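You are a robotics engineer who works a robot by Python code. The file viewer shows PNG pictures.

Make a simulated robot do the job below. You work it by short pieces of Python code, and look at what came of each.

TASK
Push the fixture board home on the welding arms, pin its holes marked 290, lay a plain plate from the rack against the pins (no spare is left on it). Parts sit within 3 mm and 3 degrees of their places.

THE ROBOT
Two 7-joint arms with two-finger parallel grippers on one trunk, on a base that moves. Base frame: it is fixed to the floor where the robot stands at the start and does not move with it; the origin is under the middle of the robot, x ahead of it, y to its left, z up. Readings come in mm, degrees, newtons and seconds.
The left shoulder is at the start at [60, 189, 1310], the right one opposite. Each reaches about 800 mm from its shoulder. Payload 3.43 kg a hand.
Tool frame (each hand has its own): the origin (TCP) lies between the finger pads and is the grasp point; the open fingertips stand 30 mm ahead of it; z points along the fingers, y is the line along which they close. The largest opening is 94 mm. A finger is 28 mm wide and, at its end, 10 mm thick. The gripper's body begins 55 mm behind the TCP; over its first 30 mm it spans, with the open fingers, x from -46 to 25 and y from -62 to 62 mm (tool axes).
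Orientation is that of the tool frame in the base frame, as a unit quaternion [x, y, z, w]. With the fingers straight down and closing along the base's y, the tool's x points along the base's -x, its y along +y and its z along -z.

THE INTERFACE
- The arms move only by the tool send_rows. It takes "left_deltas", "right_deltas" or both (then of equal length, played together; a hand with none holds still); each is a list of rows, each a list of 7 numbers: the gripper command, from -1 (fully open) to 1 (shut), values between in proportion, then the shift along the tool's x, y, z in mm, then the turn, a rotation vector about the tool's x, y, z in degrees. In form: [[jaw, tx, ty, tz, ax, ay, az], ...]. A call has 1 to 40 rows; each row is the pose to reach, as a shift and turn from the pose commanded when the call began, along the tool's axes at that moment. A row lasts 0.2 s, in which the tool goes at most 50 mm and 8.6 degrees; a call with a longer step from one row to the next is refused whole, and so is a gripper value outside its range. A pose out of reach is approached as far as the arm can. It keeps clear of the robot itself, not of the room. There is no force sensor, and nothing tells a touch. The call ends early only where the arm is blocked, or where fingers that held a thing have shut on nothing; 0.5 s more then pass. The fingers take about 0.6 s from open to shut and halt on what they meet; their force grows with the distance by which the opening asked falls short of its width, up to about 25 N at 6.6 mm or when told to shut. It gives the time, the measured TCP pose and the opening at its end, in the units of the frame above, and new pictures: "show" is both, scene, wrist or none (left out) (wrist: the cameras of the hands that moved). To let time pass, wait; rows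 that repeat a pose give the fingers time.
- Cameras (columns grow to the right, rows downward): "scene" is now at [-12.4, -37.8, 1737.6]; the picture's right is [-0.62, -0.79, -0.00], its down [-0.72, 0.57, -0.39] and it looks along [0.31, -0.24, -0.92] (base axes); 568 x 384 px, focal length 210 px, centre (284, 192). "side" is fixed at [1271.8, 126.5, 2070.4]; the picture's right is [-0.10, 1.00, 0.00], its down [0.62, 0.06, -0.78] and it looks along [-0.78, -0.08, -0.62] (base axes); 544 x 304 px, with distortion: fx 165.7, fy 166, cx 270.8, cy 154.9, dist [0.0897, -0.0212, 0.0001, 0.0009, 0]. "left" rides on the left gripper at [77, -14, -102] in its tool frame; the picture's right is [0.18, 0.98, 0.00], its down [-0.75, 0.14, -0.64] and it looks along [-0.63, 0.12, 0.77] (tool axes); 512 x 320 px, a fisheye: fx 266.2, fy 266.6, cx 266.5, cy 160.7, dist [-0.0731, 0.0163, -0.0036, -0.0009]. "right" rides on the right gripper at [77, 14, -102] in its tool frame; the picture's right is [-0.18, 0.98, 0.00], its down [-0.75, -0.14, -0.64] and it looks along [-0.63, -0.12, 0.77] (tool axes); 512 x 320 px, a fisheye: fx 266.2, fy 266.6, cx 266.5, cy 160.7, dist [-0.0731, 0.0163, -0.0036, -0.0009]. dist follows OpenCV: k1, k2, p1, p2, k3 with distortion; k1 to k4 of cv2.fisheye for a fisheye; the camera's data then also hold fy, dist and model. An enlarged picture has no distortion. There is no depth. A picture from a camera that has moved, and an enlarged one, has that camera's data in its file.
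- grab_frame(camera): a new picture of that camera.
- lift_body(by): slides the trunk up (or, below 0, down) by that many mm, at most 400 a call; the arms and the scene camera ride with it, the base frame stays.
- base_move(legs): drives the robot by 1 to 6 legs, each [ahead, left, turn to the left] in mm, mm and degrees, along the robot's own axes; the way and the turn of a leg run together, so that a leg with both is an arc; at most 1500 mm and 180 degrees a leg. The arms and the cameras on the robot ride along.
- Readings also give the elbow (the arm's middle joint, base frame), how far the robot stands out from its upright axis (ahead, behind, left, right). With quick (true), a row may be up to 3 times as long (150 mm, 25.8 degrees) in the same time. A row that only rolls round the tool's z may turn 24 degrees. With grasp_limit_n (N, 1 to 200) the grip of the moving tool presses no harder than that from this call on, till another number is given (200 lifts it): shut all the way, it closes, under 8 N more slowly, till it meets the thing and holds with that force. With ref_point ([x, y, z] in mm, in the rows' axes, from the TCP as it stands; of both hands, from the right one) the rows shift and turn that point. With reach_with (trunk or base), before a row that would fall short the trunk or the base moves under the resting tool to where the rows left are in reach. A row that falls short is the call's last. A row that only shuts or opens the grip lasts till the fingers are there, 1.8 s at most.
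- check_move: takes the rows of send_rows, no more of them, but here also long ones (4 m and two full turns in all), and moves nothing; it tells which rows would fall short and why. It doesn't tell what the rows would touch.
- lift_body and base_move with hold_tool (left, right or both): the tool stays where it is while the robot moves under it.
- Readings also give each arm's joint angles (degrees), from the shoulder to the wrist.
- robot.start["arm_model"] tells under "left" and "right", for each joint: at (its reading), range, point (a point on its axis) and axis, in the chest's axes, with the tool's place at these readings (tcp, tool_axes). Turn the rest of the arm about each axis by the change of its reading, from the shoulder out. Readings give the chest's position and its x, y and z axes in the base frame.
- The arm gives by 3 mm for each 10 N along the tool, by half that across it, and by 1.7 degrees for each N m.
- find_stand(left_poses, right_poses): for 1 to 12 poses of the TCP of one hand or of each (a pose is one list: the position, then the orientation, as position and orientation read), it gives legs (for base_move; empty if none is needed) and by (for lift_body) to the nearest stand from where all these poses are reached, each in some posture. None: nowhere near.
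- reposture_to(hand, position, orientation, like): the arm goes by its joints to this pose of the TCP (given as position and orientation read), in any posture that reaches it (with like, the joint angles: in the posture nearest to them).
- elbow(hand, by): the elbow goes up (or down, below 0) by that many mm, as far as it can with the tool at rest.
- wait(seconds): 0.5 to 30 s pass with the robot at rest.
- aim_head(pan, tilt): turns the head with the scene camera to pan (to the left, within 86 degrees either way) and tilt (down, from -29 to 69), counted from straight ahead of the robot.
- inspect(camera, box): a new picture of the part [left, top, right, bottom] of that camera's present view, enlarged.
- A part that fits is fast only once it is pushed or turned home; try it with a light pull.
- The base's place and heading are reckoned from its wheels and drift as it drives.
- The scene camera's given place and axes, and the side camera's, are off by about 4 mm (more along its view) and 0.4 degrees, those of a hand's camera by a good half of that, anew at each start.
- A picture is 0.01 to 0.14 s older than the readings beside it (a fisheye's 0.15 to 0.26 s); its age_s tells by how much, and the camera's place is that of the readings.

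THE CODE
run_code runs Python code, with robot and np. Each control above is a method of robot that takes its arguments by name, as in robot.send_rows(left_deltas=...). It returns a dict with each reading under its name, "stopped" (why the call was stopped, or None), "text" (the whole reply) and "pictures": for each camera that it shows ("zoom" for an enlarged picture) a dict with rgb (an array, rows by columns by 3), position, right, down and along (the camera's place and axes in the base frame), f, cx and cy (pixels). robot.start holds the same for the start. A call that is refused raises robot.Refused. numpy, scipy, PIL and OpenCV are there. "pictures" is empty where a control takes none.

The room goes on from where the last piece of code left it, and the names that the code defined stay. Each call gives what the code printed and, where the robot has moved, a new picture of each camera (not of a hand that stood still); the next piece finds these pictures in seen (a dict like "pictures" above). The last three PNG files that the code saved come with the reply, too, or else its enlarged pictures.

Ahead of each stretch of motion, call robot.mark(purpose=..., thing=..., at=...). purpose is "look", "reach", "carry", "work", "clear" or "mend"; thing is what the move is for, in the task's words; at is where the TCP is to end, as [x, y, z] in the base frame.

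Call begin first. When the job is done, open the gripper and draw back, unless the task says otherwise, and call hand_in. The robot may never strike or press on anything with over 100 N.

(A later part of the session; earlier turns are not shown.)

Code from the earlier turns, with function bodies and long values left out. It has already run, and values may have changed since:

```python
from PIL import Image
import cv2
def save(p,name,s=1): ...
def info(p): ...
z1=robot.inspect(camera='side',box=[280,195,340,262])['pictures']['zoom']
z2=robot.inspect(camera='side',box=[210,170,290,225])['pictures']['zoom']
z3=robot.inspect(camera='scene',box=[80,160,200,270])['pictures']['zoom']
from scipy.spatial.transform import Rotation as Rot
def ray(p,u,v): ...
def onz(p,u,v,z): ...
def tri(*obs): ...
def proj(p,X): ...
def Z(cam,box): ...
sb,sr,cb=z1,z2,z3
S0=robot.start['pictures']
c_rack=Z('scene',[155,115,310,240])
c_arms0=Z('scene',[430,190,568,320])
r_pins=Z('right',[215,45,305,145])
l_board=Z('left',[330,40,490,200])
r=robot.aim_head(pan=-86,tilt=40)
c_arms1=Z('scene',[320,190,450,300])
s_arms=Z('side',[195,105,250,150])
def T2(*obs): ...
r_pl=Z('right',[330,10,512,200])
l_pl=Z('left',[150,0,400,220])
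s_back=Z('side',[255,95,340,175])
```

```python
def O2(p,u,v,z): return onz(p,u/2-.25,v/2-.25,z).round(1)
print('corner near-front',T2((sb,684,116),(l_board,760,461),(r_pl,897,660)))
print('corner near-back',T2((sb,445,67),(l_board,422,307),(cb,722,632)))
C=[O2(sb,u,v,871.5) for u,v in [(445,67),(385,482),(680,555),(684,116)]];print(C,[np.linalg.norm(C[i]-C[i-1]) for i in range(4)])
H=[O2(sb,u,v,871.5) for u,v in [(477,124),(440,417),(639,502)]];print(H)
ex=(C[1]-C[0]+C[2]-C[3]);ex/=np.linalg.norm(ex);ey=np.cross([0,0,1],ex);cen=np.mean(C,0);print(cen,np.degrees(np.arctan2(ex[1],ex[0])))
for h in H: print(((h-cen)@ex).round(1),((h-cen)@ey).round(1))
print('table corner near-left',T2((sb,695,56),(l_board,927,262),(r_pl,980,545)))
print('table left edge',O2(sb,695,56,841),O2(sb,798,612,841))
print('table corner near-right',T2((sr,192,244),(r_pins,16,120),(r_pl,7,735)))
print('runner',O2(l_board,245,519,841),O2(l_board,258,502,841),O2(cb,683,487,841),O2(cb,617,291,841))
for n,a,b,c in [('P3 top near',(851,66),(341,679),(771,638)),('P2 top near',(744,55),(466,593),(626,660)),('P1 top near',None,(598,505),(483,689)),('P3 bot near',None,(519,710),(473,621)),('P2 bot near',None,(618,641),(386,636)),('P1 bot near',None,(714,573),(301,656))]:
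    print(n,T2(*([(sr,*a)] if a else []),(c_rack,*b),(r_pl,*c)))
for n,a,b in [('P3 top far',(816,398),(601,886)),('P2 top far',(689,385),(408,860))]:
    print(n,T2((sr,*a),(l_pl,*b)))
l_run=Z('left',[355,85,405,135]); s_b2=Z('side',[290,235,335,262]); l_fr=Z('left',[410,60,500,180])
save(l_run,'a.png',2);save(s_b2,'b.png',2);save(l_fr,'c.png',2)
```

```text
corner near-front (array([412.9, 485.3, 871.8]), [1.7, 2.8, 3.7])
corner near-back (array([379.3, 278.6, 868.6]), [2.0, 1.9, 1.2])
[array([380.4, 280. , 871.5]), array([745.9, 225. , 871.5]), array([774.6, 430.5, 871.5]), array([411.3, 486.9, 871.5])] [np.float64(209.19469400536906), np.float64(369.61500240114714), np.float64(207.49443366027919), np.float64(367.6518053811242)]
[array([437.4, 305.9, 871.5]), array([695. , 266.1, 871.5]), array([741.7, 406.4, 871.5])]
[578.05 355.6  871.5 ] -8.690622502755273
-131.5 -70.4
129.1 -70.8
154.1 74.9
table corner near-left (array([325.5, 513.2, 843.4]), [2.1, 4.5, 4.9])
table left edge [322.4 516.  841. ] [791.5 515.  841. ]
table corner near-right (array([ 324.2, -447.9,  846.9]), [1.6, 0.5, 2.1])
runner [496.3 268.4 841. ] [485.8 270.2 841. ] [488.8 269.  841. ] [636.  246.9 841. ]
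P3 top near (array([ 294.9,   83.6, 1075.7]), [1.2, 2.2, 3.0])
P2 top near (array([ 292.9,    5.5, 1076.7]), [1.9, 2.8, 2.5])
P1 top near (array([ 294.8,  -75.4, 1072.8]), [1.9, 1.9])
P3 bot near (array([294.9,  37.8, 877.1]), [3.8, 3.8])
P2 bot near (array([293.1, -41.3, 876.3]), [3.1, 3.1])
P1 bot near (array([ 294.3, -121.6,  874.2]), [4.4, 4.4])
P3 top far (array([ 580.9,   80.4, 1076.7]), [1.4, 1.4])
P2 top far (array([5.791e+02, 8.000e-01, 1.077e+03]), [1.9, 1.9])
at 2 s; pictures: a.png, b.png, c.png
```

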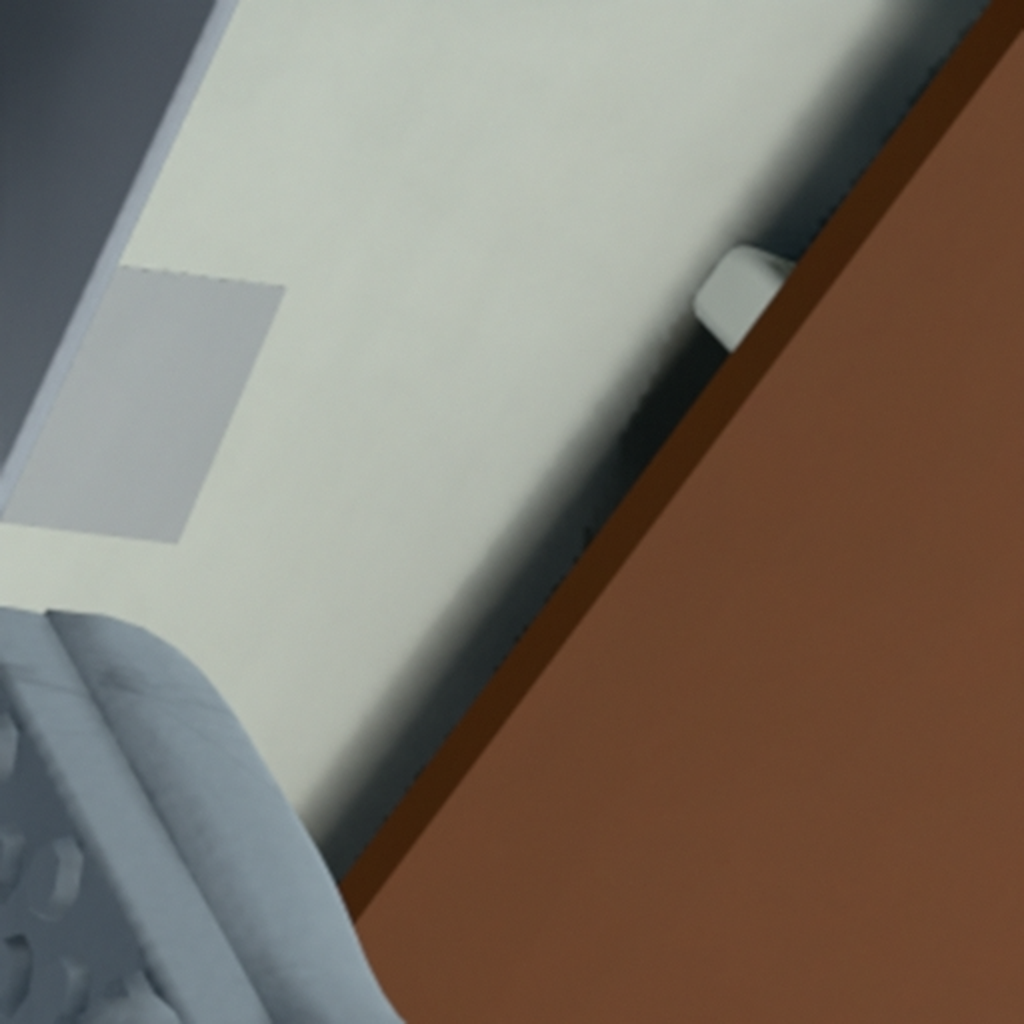

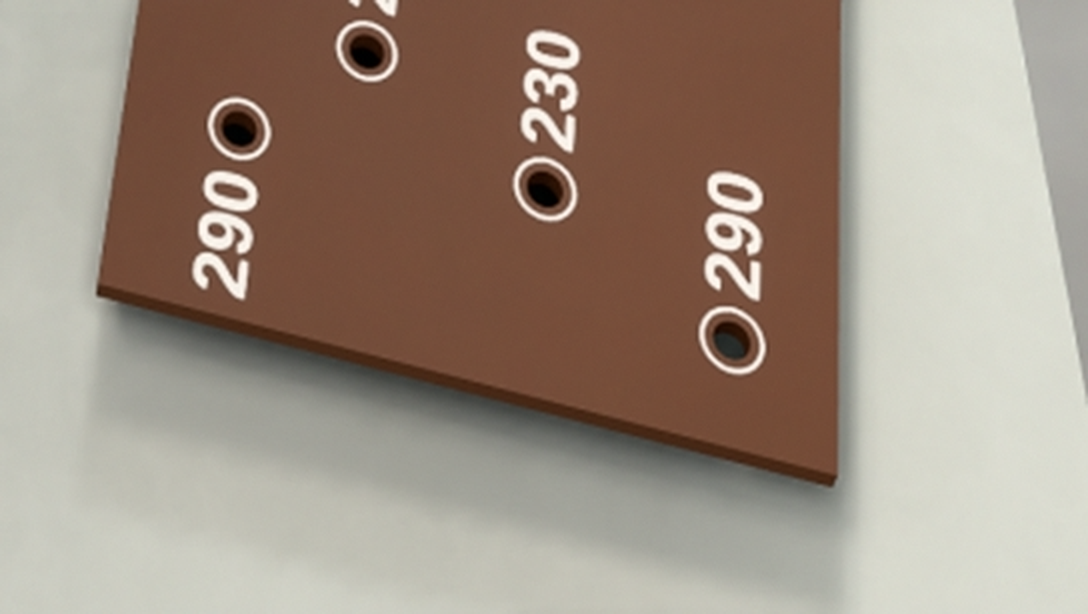

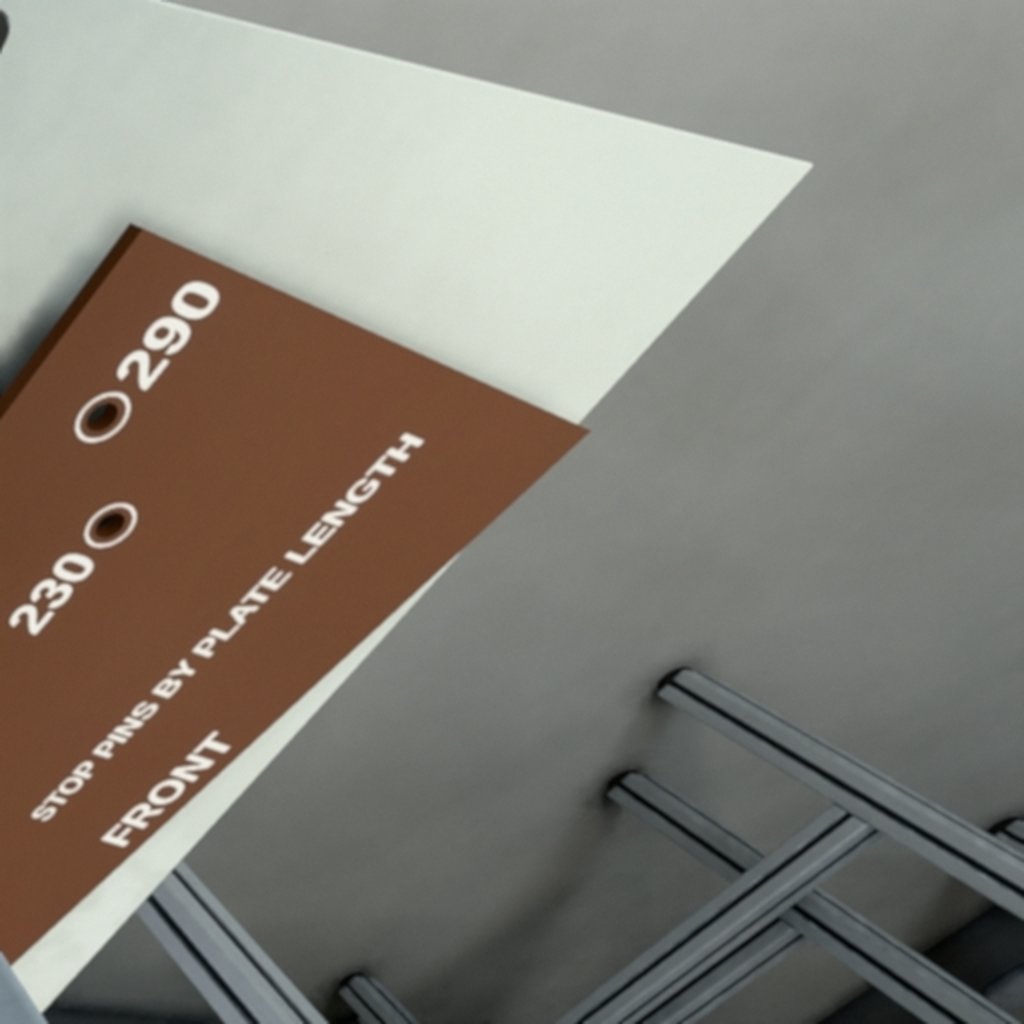

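```python
c_gun=Z('scene',[330,40,540,270]); s_gun=Z('side',[190,50,245,125]); c_frame=Z('scene',[190,90,400,384])
save(c_gun,'a.png',2);save(s_gun,'b.png',2);save(c_frame,'c.png',2)
```

```text
at 2 s; pictures: a.png, b.png, c.png
```

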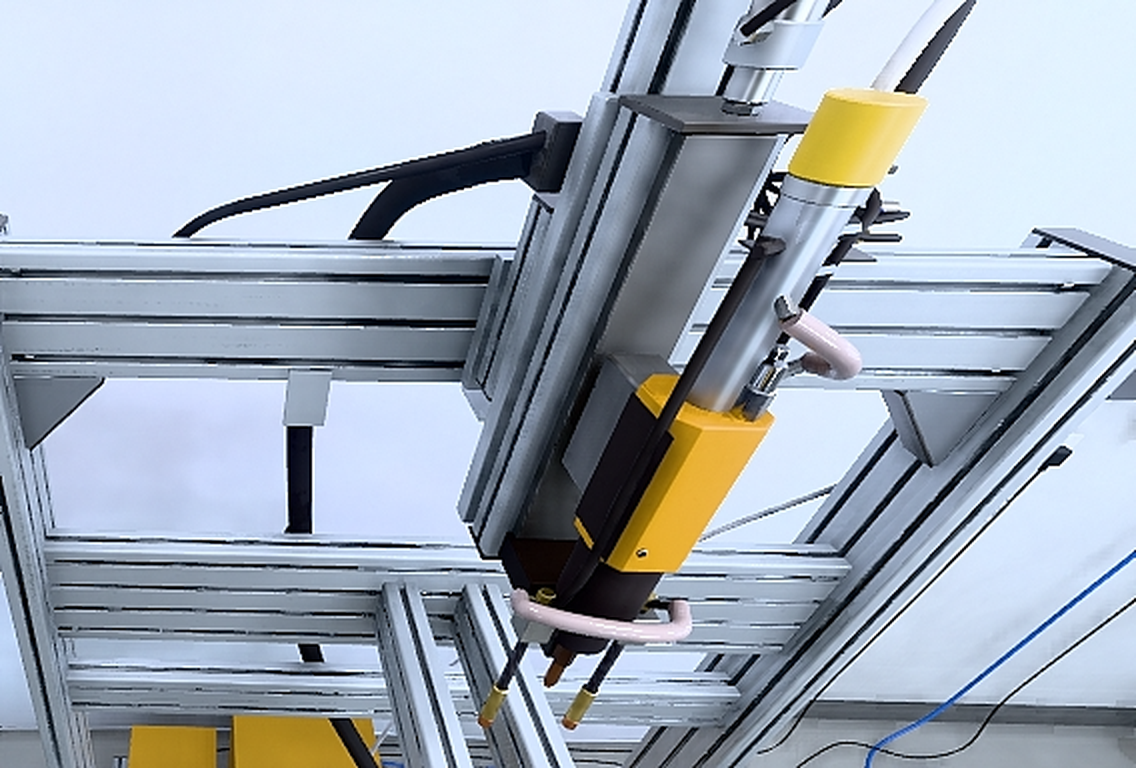

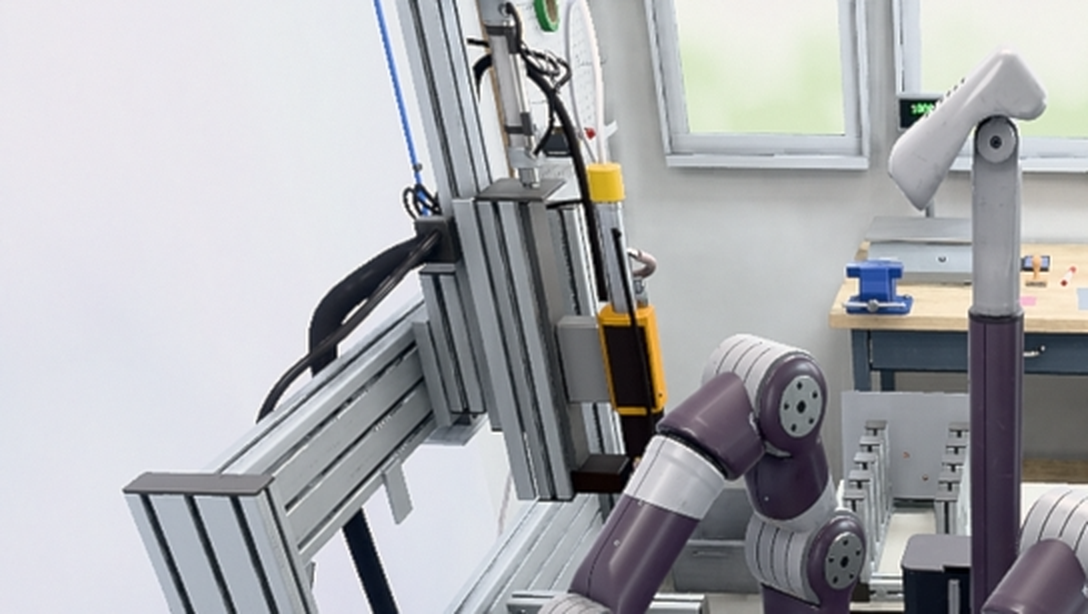

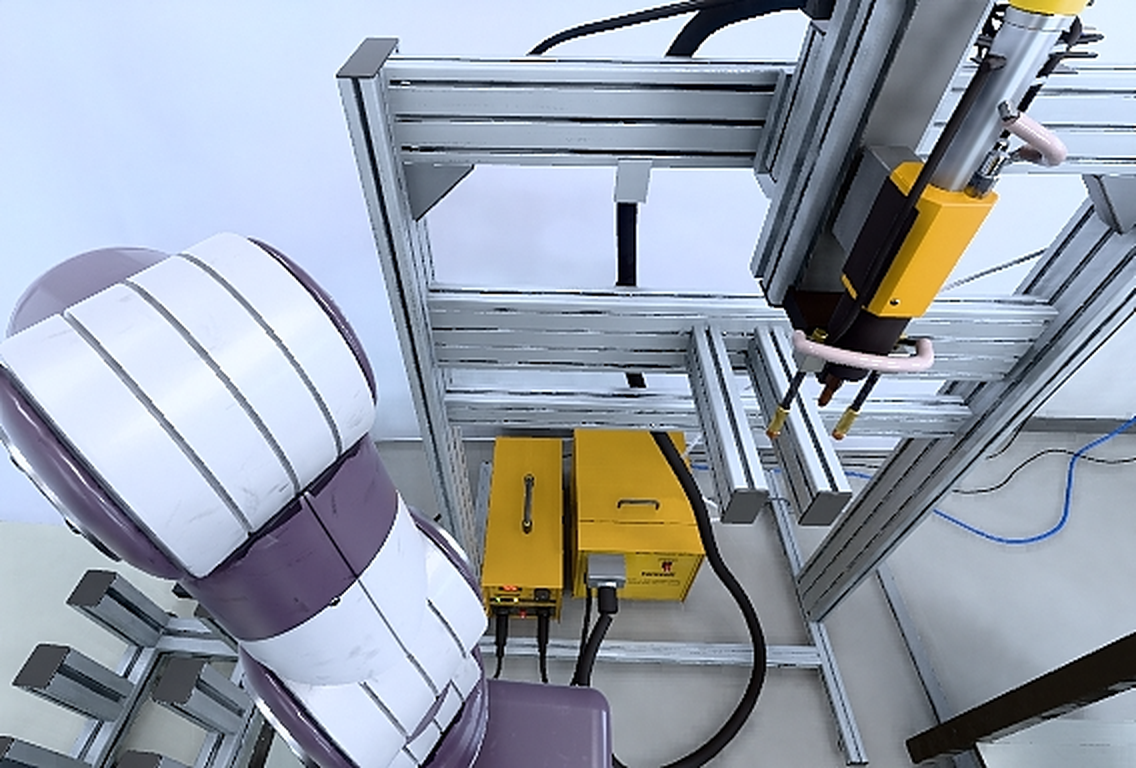

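```python
print('post top front +x',T2((c_frame,336,76),(s_gun,258,493)))
print('post top back +x',T2((c_frame,364,38),(s_gun,123,491)))
print('gun cap top',T2((c_gun,876,93),(s_gun,604,166)))
print('slide top front +x',T2((c_gun,683,130),(s_gun,545,198)))
print('slide top back +x',T2((c_gun,620,97),(s_gun,476,197)))
print('slide bottom +x',T2((c_gun,483,557),(s_gun,553,500)))
print('yellow bottom',T2((c_gun,612,572),(s_gun,657,413)))
def onplane(p,u,v,P0,n):
    o,d=ray(p,u,v);n=np.array(n,float);return (o+d*((np.array(P0)-o)@n)/(d@n))
nW=np.array([-np.sin(np.radians(2.4)),np.cos(np.radians(2.4)),0])
for n,uv in [('beam top',(400,112)),('arm top',(300,171)),('beam bot',(200,296))]: print(n,onplane(c_arms1,uv[0]/2,uv[1]/2,[-286,-667,0],nW).round())
print('foot -x',O2(c_frame,857,765,45),' back table leg',O2(c_frame,915,760,0),'cross',O2(c_frame,700,655,45))
print('foot +x',O2(r_pl,92,552,45),'base',[O2(r_pl,u,v,230) for u,v in [(200,562),(335,520),(143,480),(365,470),(135,240),(400,210)]])
print('table leg',O2(r_pl,425,570,0))
print('back table',O2(s_back,800,238,841),O2(s_back,380,228,841),O2(s_back,744,118,841))
print('cable',T2((c_frame,757,650),(c_arms0,190,520)), [O2(r_pl,55,280,z) for z in (0,200,400)],[O2(c_frame,660,767,z) for z in (0,200,400)])
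print('yellow tray', onz(S0['side'],394,284,850))
AM=robot.start['arm_model']
def fk(h,q):
    m=AM[h];R=np.eye(3);t=np.zeros(3);pts=[];axs=[]
    for i in range(7):
        p=R@np.array(m['point'][i])+t;a=R@np.array(m['axis'][i]);a/=np.linalg.norm(a)
        pts.append(p);axs.append(a)
        Ri=Rot.from_rotvec(a*np.radians(q[i]-m['at'][i])).as_matrix()
        R=Ri@R;t=Ri@(t-p)+p
    return R@np.array(m['tcp'])+t,R@np.array(m['tool_axes']).T,np.array(pts),np.array(axs)
for h in ('left','right'):
    p,R,pts,axs=fk(h,[0]*7);print(h,p.round(),R.round(2),pts.round(),axs.round(2))
```

```text
post top front +x (array([ 188.6, -612.9, 1565.8]), [0.6, 0.6])
post top back +x (array([ 197.5, -729.9, 1566.1]), [1.0, 1.0])
gun cap top (array([-315.8, -441.5, 1718.8]), [2.2, 2.2])
slide top front +x (array([-274. , -495.8, 1694.3]), [3.5, 3.5])
slide top back +x (array([-271.2, -569.9, 1695.2]), [2.5, 2.5])
slide bottom +x (array([-280.4, -551.7, 1349.4]), [8.0, 8.0])
yellow bottom (array([-295.8, -415.4, 1460.8]), [1.8, 1.8])
beam top [-299. -668. 1231.]
arm top [-255. -666. 1184.]
beam bot [-216. -664. 1075.]
foot -x [-783.2 -368.2   45. ]  back table leg [-946.2 -394.8    0. ] cross [-447.6 -563.3   45. ]
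foot +x [ 166.3 -326.8   45. ] base [array([ 225.9, -108.2,  230. ]), array([211. , 155.4, 230. ]), array([  86.5, -208.4,  230. ]), array([149.9, 199.9, 230. ]), array([-167.3, -187.9,  230. ]), array([-120.1,  197.8,  230. ])]
table leg [352.3 482.1   0. ]
back table [-1058.8   801.7   841. ] [-1018.1   -23.6   841. ] [-1630.7   775.2   841. ]
cable (array([-165.2, -210.5, 1344.4]), [22.2, 22.2]) [array([-224.8, -317.4,    0. ]), array([-164.7, -315.4,  200. ]), array([-104.6, -313.4,  400. ])] [array([-326.9, -338.3,    0. ]), array([-295.9, -310. ,  200. ]), array([-264.9, -281.7,  400. ])]
yellow tray [862.1706228  800.60800643 850.        ]
left [ 58. 191. 793.] [[ 1. -0. -0.]
 [-0.  1.  0.]
 [ 0. -0.  1.]] [[  59.  190. -100.]
 [  59.  190.    0.]
 [  59.  190.  159.]
 [  93.  190.  318.]
 [  58.  190.  404.]
 [  58.  190.  588.]
 [  58.  190.  658.]] [[-0.  0.  1.]
 [-0.  1. -0.]
 [-0.  1. -0.]
 [-0.  1. -0.]
 [ 0. -0. -1.]
 [-0.  1. -0.]
 [ 0. -0. -1.]]
right [  58. -187.  794.] [[ 1.  0. -0.]
 [-0.  1.  0.]
 [ 0. -0.  1.]] [[  59. -188.  -99.]
 [  59. -188.    1.]
 [  59. -188.  159.]
 [  93. -188.  318.]
 [  58. -187.  405.]
 [  58. -187.  589.]
 [  58. -187.  659.]] [[ 0. -0. -1.]
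 [-0.  1. -0.]
 [-0.  1. -0.]
 [-0.  1. -0.]
 [-0.  0.  1.]
 [-0.  1. -0.]
 [-0.  0.  1.]]
at 2 s; pictures: none, as the robot has not moved
```

```python
uv=proj(S0['side'],[413,-7,1270])[0];print(uv)
s_gl=Z('side',[uv[0]-20,uv[1]-20,uv[0]+20,uv[1]+20])
uv=proj(S0['right'],[413,-7,1240])[0];print(uv)
r_gl=Z('right',[450,140,512,260])
def overlay(p,segs,name,s=2,col=(255,0,0),pts=None):
    im=cv2.resize(p['rgb'],None,fx=s,fy=s,interpolation=cv2.INTER_CUBIC)
    for sg in segs:
        uv=(proj(p,sg)+.5)*s-.5
        cv2.polylines(im,[np.round(uv*16).astype(np.int32)],False,col,1,cv2.LINE_AA,4)
    if pts is not None:
        for u in (proj(p,pts)+.5)*s-.5: cv2.circle(im,tuple(np.round(u*16).astype(int)),32,(0,255,0),-1,cv2.LINE_AA,4)
    Image.fromarray(im).save(name)
Rl=Rot.from_quat(r['left_orientation']).as_matrix();pl=np.array(r['left_position'])
def tl(P): return np.array(P,float)@Rl.T+pl
segs=[tl([[-46,-62,z],[25,-62,z],[25,62,z],[-46,62,z],[-46,-62,z]]) for z in (-55,-85)]+[tl([[-14,s*47,-55],[-14,s*47,30],[14,s*47,30],[14,s*47,-55]]) for s in (1,-1)]
overlay(s_gl,segs,'a.png');overlay(r_gl,segs,'b.png')
l0=robot.grab_frame(camera='left')['pictures']['left']
segs=[tl(np.vstack([np.linspace([-14,s*47,-55],[-14,s*47,30],10),np.linspace([14,s*47,30],[14,s*47,-55],10)])) for s in (1,-1)]
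overlay(l0,segs,'c.png')
print(info(r_pins))
print('block top',T2((r_pins,254,250),(c_rack,965,307)),T2((r_pins,431,914),(c_rack,834,167)),T2((r_pins,601,887),(c_rack,793,193)))
print(np.linalg.norm(O2(r_pins,340,416,893)-O2(r_pins,420,416,893)))
```

```text
[264.02889141 167.4013236 ]
[515.31182162 188.09456474]
{'position': array([ 189.4, -303.1, 1380.4]), 'right': array([1.847e-01, 9.828e-01, 5.000e-04]), 'down': array([ 0.7542, -0.1421,  0.6413]), 'along': array([ 0.6303, -0.1181, -0.7673]), 'f': 1218.9, 'cx': 289.4, 'cy': 583.5, 'age_s': 0.184}
block top (array([ 353.5, -404.6,  860.6]), [1.7, 1.7]) (array([ 518.6, -402.6,  868.4]), [2.3, 2.3]) (array([ 514.7, -358.6,  874.8]), [2.0, 2.0])
16.475436261295165
at 2 s; pictures: a.png, b.png, c.png
```

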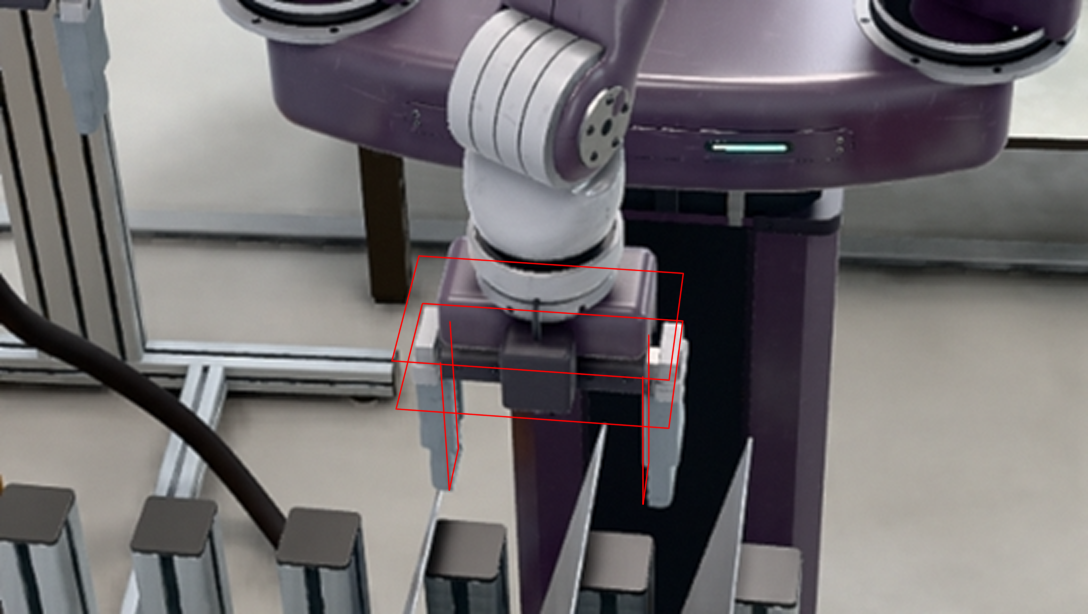

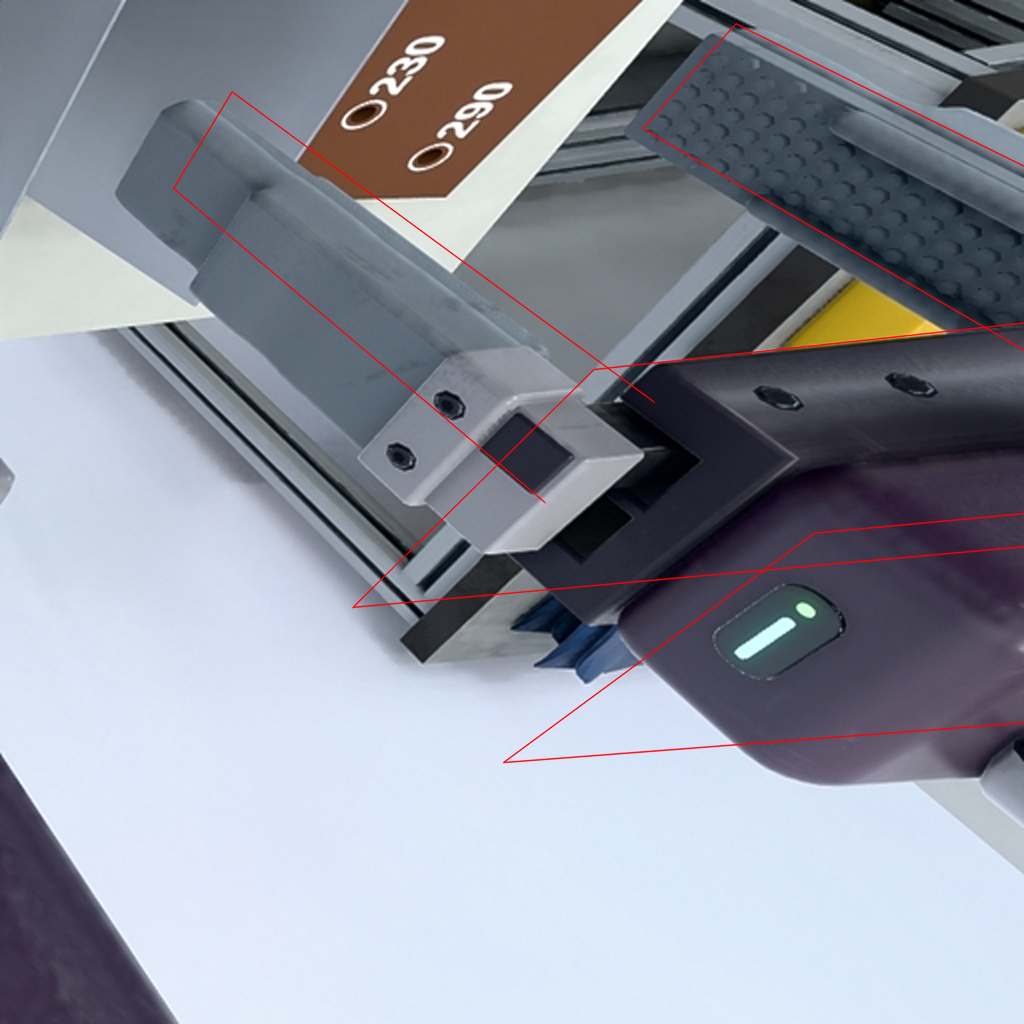

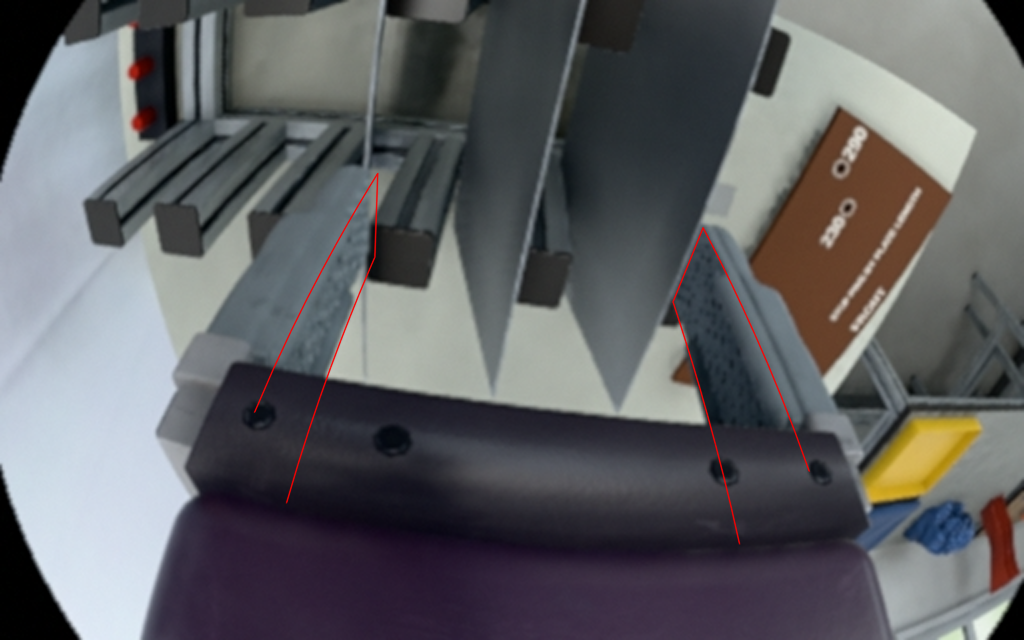

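```python
ST=dict(r)
def upd(res):
    global ST
    for k,v in res.items():
        if k not in('pictures',): ST[k]=v
    return res
def pose(h): return np.array(ST[h+'_position'],float),Rot.from_quat(ST[h+'_orientation']).as_matrix()
def chest(): return np.array(ST['chest position'],float),np.array(ST['chest axes'],float).T
def Rz(a): return Rot.from_euler('z',a,degrees=True).as_matrix()
def stand(x,y,hd,z): return np.array([x,y,z],float),Rz(hd)
def ik(h,p,R,q0,ch=None,it=100):
    cp,cR=ch or chest();p=cR.T@(np.array(p)-cp);R=cR.T@R;q=np.array(q0,float);rg=np.array(AM[h]['range'])
    for _ in range(it):
        pp,RR,pts,axs=fk(h,q)
        e=np.r_[(p-pp),Rot.from_matrix(R@RR.T).as_rotvec()*200]
        if np.linalg.norm(e)<.05: break
        J=np.vstack([np.cross(axs,pp-pts).T,axs.T*200])
        free=np.ones(7,bool)
        for k in range(3):
            Jf=J*free
            dq=np.degrees(Jf.T@np.linalg.solve(Jf@Jf.T+25*np.eye(6),e))
            hit=((q<=rg[:,0]+2.01)&(dq<0))|((q>=rg[:,1]-2.01)&(dq>0))
            if not hit.any(): break
            free&=~hit
        m=np.abs(dq).max()
        if m>10: dq*=10/m
        q=np.clip(q+dq,rg[:,0]+2,rg[:,1]-2)
    return q,float(np.linalg.norm(e))
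def Rtilt(phi,tau):
    # fingers tau from straight down toward heading phi, camera beneath/behind
    t=np.radians(tau);z=np.array([np.sin(t),0,-np.cos(t)]);y=np.array([0,1.,0])
    return Rz(phi)@np.stack([np.cross(y,z),y,z],1)
def Rflat(phi,up=1,pitch=0):
    t=np.radians(pitch);z=np.array([np.cos(t),0,np.sin(t)]);y=up*np.array([-np.sin(t),0,np.cos(t)])
    return Rz(phi)@np.stack([np.cross(y,z),y,z],1)
def jaw(w): return float(np.clip(1-2*w/94,-1,1))
JAW={'left':-1.,'right':-1.}
from scipy.ndimage import gaussian_filter1d
def plan(h,wps,v=40,w=7.5,n=None,start=None,smooth=0.7):
    # wps: list of (pos,R,jaw); returns list of (pos,R,jaw), corners rounded, eased ends
    p0,R0=start or pose(h);K=[(p0,R0,JAW[h])]+[(np.array(p,float),R,j) for p,R,j in wps]
    L=[max(np.linalg.norm(b[0]-a[0])/v,np.degrees(Rot.from_matrix(a[1].T@b[1]).magnitude())/w,1e-3) for a,b in zip(K,K[1:])]
    S=np.r_[0,np.cumsum(L)];s=np.linspace(0,S[-1],600)
    from scipy.spatial.transform import Slerp
    P=np.stack([np.interp(s,S,[k[0][i] for k in K]) for i in range(3)],1)
    Q=Slerp(S,Rot.from_matrix([k[1] for k in K]))(s).as_quat()
    for i in range(1,len(Q)):
        if Q[i]@Q[i-1]<0: Q[i]*=-1
    X=np.c_[P,Q]
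    if smooth and len(K)>2:
        E=np.vstack([2*X[0]-X[:0:-1],X,2*X[-1]-X[-2::-1]])
        X=gaussian_filter1d(E,min(smooth/(s[1]-s[0]),140),axis=0)[599:1199]
    Jw=np.interp(s,S,[k[2] for k in K])
    N=n or int(np.ceil(S[-1]+1.3))
    vel=np.ones(N)
    if N>=4: vel[0]=.5;vel[-1]=.4;vel[-2]=.8
    u=np.cumsum(vel)/vel.sum()*S[-1]
    out=[]
    for t in u:
        x=np.array([np.interp(t,s,X[:,i]) for i in range(7)])
        out.append((x[:3],Rot.from_quat(x[3:]).as_matrix(),float(np.interp(t,s,Jw))))
    return out
def rows(h,tr,start=None):
    p0,R0=start or pose(h)
    return [[float(np.clip(j,-1,1))]+[float(x) for x in np.r_[R0.T@(p-p0),np.degrees(Rot.from_matrix(R0.T@R).as_rotvec())]] for p,R,j in tr]
def sim(h,tr,q0=None,ch=None,every=3):
    q=np.array(q0 if q0 is not None else ST[h+'_joint angles'],float);ch=ch or chest();Qs=[]
    for i,(p,R,j) in enumerate(tr):
        q,e=ik(h,p,R,q,ch);Qs.append(q)
        pts=fk(h,q)[2]@ch[1].T+ch[0]
        if every and (i%every==0 or i==len(tr)-1 or e>1): print(i,p.round(),q.round(),'err',round(e,1),'elb',pts[3].round(),'wr',pts[5].round())
    return Qs
def show(*hs):
    print('stopped:',ST.get('stopped'),'t',ST['clock'],'base',ST['robot x, y, heading'],'chest',ST['chest position'])
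    for h in hs or ('left','right'):
        p,R=pose(h);print(h,p,'z',R[:,2].round(3),'y',R[:,1].round(3),'w',ST[h+'_gripper_width'],'q',ST[h+'_joint angles'],'elb',ST[h+'_elbow'])
def go(**trs):
    kw={k:v for k,v in trs.items() if k not in('left','right')}
    hs=[h for h in('left','right') if h in trs]
    for h in hs: kw[h+'_deltas']=rows(h,trs[h])
    res=upd(robot.send_rows(**kw))
    for h in hs: JAW[h]=trs[h][-1][2]
    show(*hs)
    for h in hs: print(' err',h,(pose(h)[0]-trs[h][-1][0]).round(1),np.degrees(Rot.from_matrix(pose(h)[1]@trs[h][-1][1].T).as_rotvec()).round(2))
    return res
def chk(**trs): print(robot.check_move(**{h+'_deltas':rows(h,t) for h,t in trs.items()})['text'])
np.set_printoptions(suppress=True,linewidth=200)
for phi,tau in [(30,35),(45,35),(45,45)]:
  for px in (381,488):
    R=Rtilt(phi,tau);g=np.array([px,-381,884])-R[:,2]*20
    tr=plan('right',[(g-R[:,2]*60+[0,0,110],R,jaw(50)),(g-R[:,2]*60,R,jaw(45)),(g,R,jaw(45))])
    print(phi,tau,px);sim('right',tr,every=50)
for st in [stand(-180,60,-90,1311),stand(-180,60,-90,1220),stand(-200,0,-90,1311)]:
  print(st[0])
  for h,H,phi in [('right',(-447,-639),-90),('left',(-187,-628),-100),('left',(-170,-481),-110),('left',(381,-381),30),('left',(434,-381),30)]:
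    R=Rtilt(phi,35);g=np.array([*H,1212 if H[0]<0 else 884])-R[:,2]*20
    q,e=ik(h,g,R,[0,20,10,100,0,45,0] if H[0]<0 else [40,40,30,70,-90,45,0],st);print(h,H,q.round(),round(e,1))
```

```text
30 35 381
0 [ 271. -326. 1262.] [ 35.  -8.  12. 129.   3.  46. -39.] err 0.0 elb [  79. -202. 1625.] wr [ 261. -329. 1467.]
11 [ 371. -387.  900.] [  51.   48.   62.   61.   86.   35. -164.] err 0.0 elb [ 221. -386. 1330.] wr [ 269. -446. 1068.]
30 35 488
0 [ 276. -324. 1266.] [ 33.  -7.  11. 128.   2.  47. -37.] err 0.0 elb [  81. -203. 1625.] wr [ 269. -327. 1471.]
13 [ 478. -387.  900.] [  39.   62.   43.   55.   81.   33. -145.] err 0.0 elb [ 280. -368. 1311.] wr [ 376. -446. 1068.]
45 35 381
0 [ 270. -325. 1266.] [ 35.  -8.  11. 128.   3.  47. -39.] err 0.0 elb [  78. -201. 1625.] wr [ 263. -328. 1471.]
13 [ 373. -389.  900.] [  51.   58.   44.   67.   70.   37. -163.] err 0.0 elb [ 237. -408. 1328.] wr [ 290. -472. 1068.]
45 35 488
0 [ 277. -325. 1266.] [ 34.  -7.  11. 127.   3.  47. -38.] err 0.0 elb [  82. -204. 1625.] wr [ 269. -328. 1471.]
13 [ 480. -389.  900.] [  40.   71.   28.   57.   64.   40. -141.] err 0.0 elb [ 290. -382. 1302.] wr [ 397. -472. 1068.]
45 45 381
0 [ 269. -325. 1266.] [ 35.  -8.  12. 129.   3.  47. -40.] err 0.0 elb [  76. -201. 1625.] wr [ 260. -329. 1470.]
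13 [ 371. -391.  898.] [  56.   64.   42.   63.   70.   48. -166.] err 0.0 elb [ 221. -424. 1303.] wr [ 269. -493. 1043.]
45 45 488
0 [ 276. -325. 1266.] [ 34.  -7.  11. 128.   3.  47. -39.] err 0.0 elb [  81. -203. 1625.] wr [ 267. -329. 1470.]
13 [ 478. -391.  898.] [  44.   76.   29.   52.   69.   49. -148.] err 0.0 elb [ 275. -396. 1277.] wr [ 376. -493. 1043.]
[-180.   60. 1311.]
right (-447, -639) [  9.  47.   4.  66.  11.  28. -17.] 0.0
left (-187, -628) [-19.  51.   3.  61. -10.  31.  16.] 0.0
left (-170, -481) [-21.  20.  15. 101.  -3.   8.   3.] 0.0
left (381, -381) [ 30. 101. -14.  52. -48.  51. 124.] 0.0
left (434, -381) [ 35. 109. -19.  41. -45.  53. 114.] 8.1
[-180.   60. 1220.]
right (-447, -639) [  9.  45.  -2.  60.   8.  42. -13.] 0.0
left (-187, -628) [-19.  50.  -4.  54.  -7.  46.  13.] 0.0
left (-170, -481) [-21.  15.   8.  98.  -1.  24.   1.] 0.0
left (381, -381) [ 30.  84. -13.  70. -48.  50. 125.] 0.0
left (434, -381) [ 35.  89. -12.  57. -46.  53. 115.] 1.9
[-200.    0. 1311.]
right (-447, -639) [  7.  33.  11.  84.  14.  18. -20.] 0.0
left (-187, -628) [-19.  36.  10.  81. -16.  20.  22.] 0.0
left (-170, -481) [-21.   7.  23. 112. -12.   3.  13.] 0.0
left (381, -381) [ 36.  89.  -3.  66. -60.  41. 135.] 0.0
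left (434, -381) [ 41.  97.  -8.  54. -54.  45. 121.] 0.0
at 2 s; pictures: none, as the robot has not moved
```

```python
Rp=Rtilt(35,35);pin3=np.array([487.5,-381,893.])
g=pin3+[0,0,-3]-Rp[:,2]*16
pre=g-Rp[:,2]*50
tr=plan('right',[([405,-415,1100],Rtilt(24,25),jaw(55)),(pre,Rp,jaw(42))],smooth=1.2)
chk(right=tr);sim('right',tr,every=2)
robot.mark(purpose='reach',thing='pin',at=g.round().tolist())
res=go(right=tr)
uv=proj(robot.grab_frame(camera='right')['pictures']['right'],pin3)[0];print(uv)
r_p1=Z('right',[uv[0]-90,uv[1]-90,uv[0]+90,uv[1]+90])
def fingers(h,w=None,P=None):
    p,R=P or pose(h);w=ST[h+'_gripper_width'] if w is None else w
    return [np.vstack([np.linspace([-14,s*w/2,-55],[-14,s*w/2,30],10),np.linspace([14,s*w/2,30],[14,s*w/2,-55],10)])@R.T+p for s in (1,-1)]
def circ(c,r,n=40): a=np.linspace(0,2*np.pi,n);return np.array(c)+r*np.stack([np.cos(a),np.sin(a),0*a],1)
overlay(r_p1,fingers('right')+[circ(pin3,8.2),circ(pin3-[0,0,27],8.2)],'a.png',col=(0,255,0))
s_p1=Z('side',[208,185,240,220]);overlay(s_p1,fingers('right')+[circ(pin3,8.2)],'b.png',col=(0,255,0))
```

```text
every row is in reach
0 [ 276. -326. 1265.] [ 34.  -7.  11. 127.   2.  47. -37.] err 0.0 elb [  82. -204. 1625.] wr [ 269. -328. 1470.]
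2 [ 319. -356. 1209.] [ 38.   3.  17. 122.  15.  32. -60.] err 0.0 elb [ 136. -249. 1606.] wr [ 286. -367. 1411.]
4 [ 363. -386. 1153.] [ 42.  14.  26. 111.  37.  26. -92.] err 0.0 elb [ 182. -298. 1567.] wr [ 305. -407. 1349.]
6 [ 401. -407. 1093.] [  44.   24.   35.   95.   56.   28. -118.] err 0.0 elb [ 217. -339. 1508.] wr [ 324. -442. 1280.]
8 [ 430. -409. 1024.] [  44.   36.   42.   80.   67.   31. -135.] err 0.0 elb [ 244. -366. 1439.] wr [ 341. -459. 1202.]
10 [ 452. -404.  959.] [  43.   51.   43.   66.   72.   35. -143.] err 0.0 elb [ 263. -380. 1369.] wr [ 357. -468. 1128.]
11 [ 456. -403.  944.] [  43.   54.   42.   63.   72.   36. -144.] err 0.0 elb [ 266. -382. 1352.] wr [ 360. -470. 1112.]
stopped: None t 5.1 base [2.9, 1.8, 0.2] chest [3.2, -1.9, 1309.2]
right [ 457.4 -403.3  943.8] z [ 0.469  0.322 -0.822] y [-0.568  0.823 -0.002] w 43.0 q [43.0, 53.5, 41.1, 65.2, 73.4, 35.5, -144.9] elb [266.0, -385.3, 1358.8]
 err right [ 0.9 -0.6 -0.3] [-0.23  0.18 -0.4 ]
[266.51297345  94.86562532]
at 5 s; pictures: scene, right, side, a.png, b.png
```

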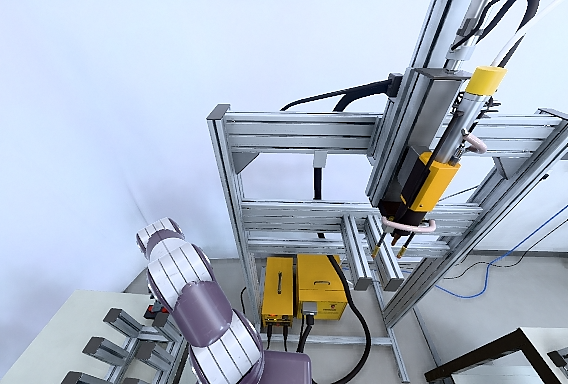

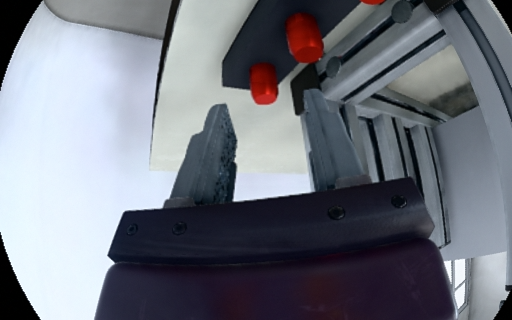

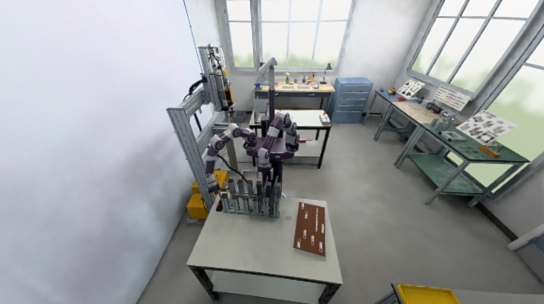

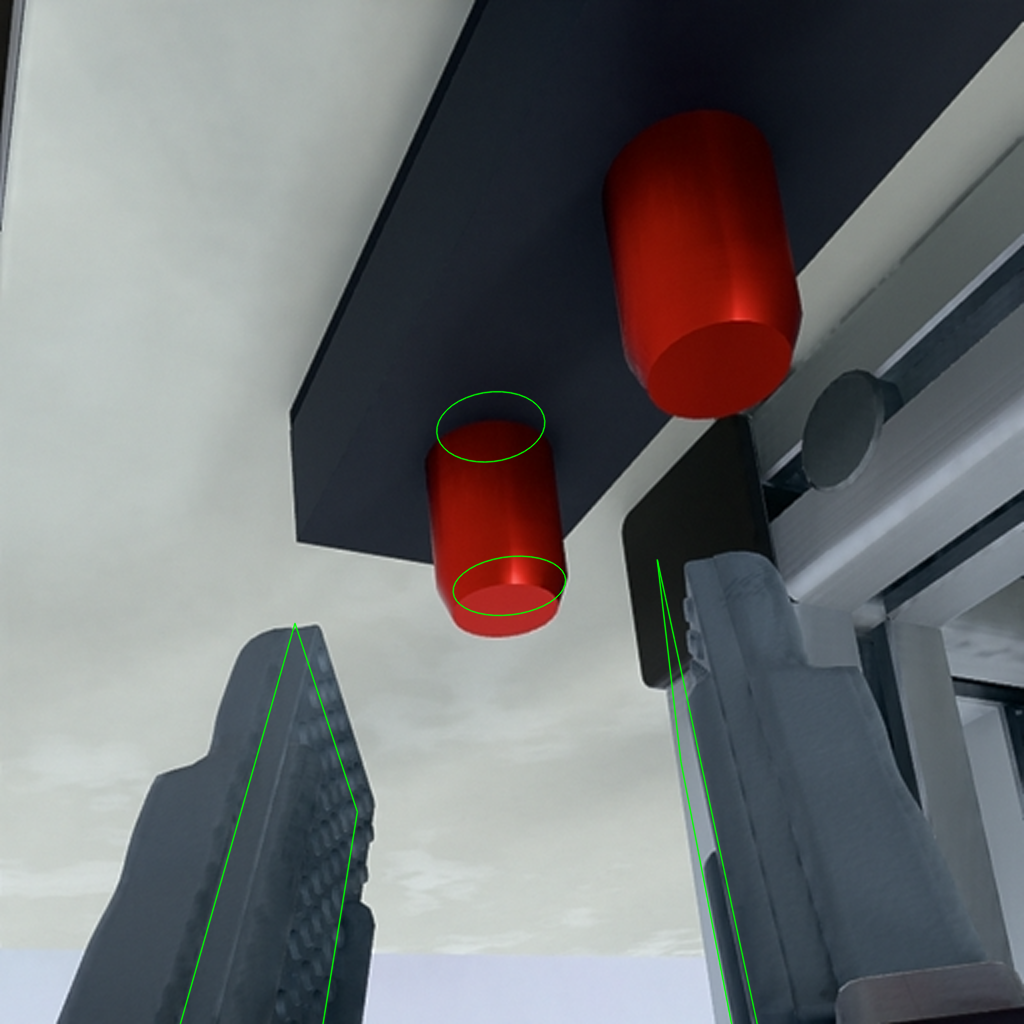

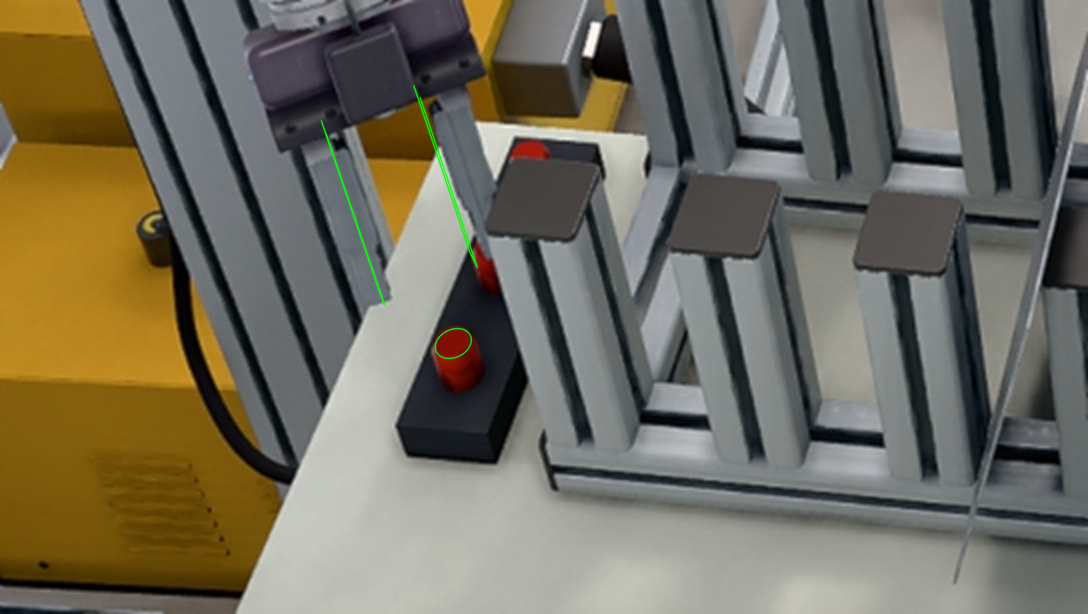

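```python
PR1=pose('right');PL1=pose('left')
r_sc1=Z('right',[100,180,210,290]);r_sc2=Z('right',[320,160,440,260]);l_sc1=Z('left',[90,160,210,270]);l_sc2=Z('left',[335,190,445,290])
def mosaic(ps,name):
    ims=[p['rgb'] for p in ps];Image.fromarray(np.vstack([np.hstack(ims[:2]),np.hstack(ims[2:])])).save(name)
mosaic([r_sc1,r_sc2,l_sc1,l_sc2],'a.png')
l_f=Z('left',[120,60,400,190]);save(l_f,'b.png',2)
r_p1b=Z('right',[140,0,400,180]);save(r_p1b,'c.png',2)
```

```text
at 5 s; pictures: a.png, b.png, c.png
```

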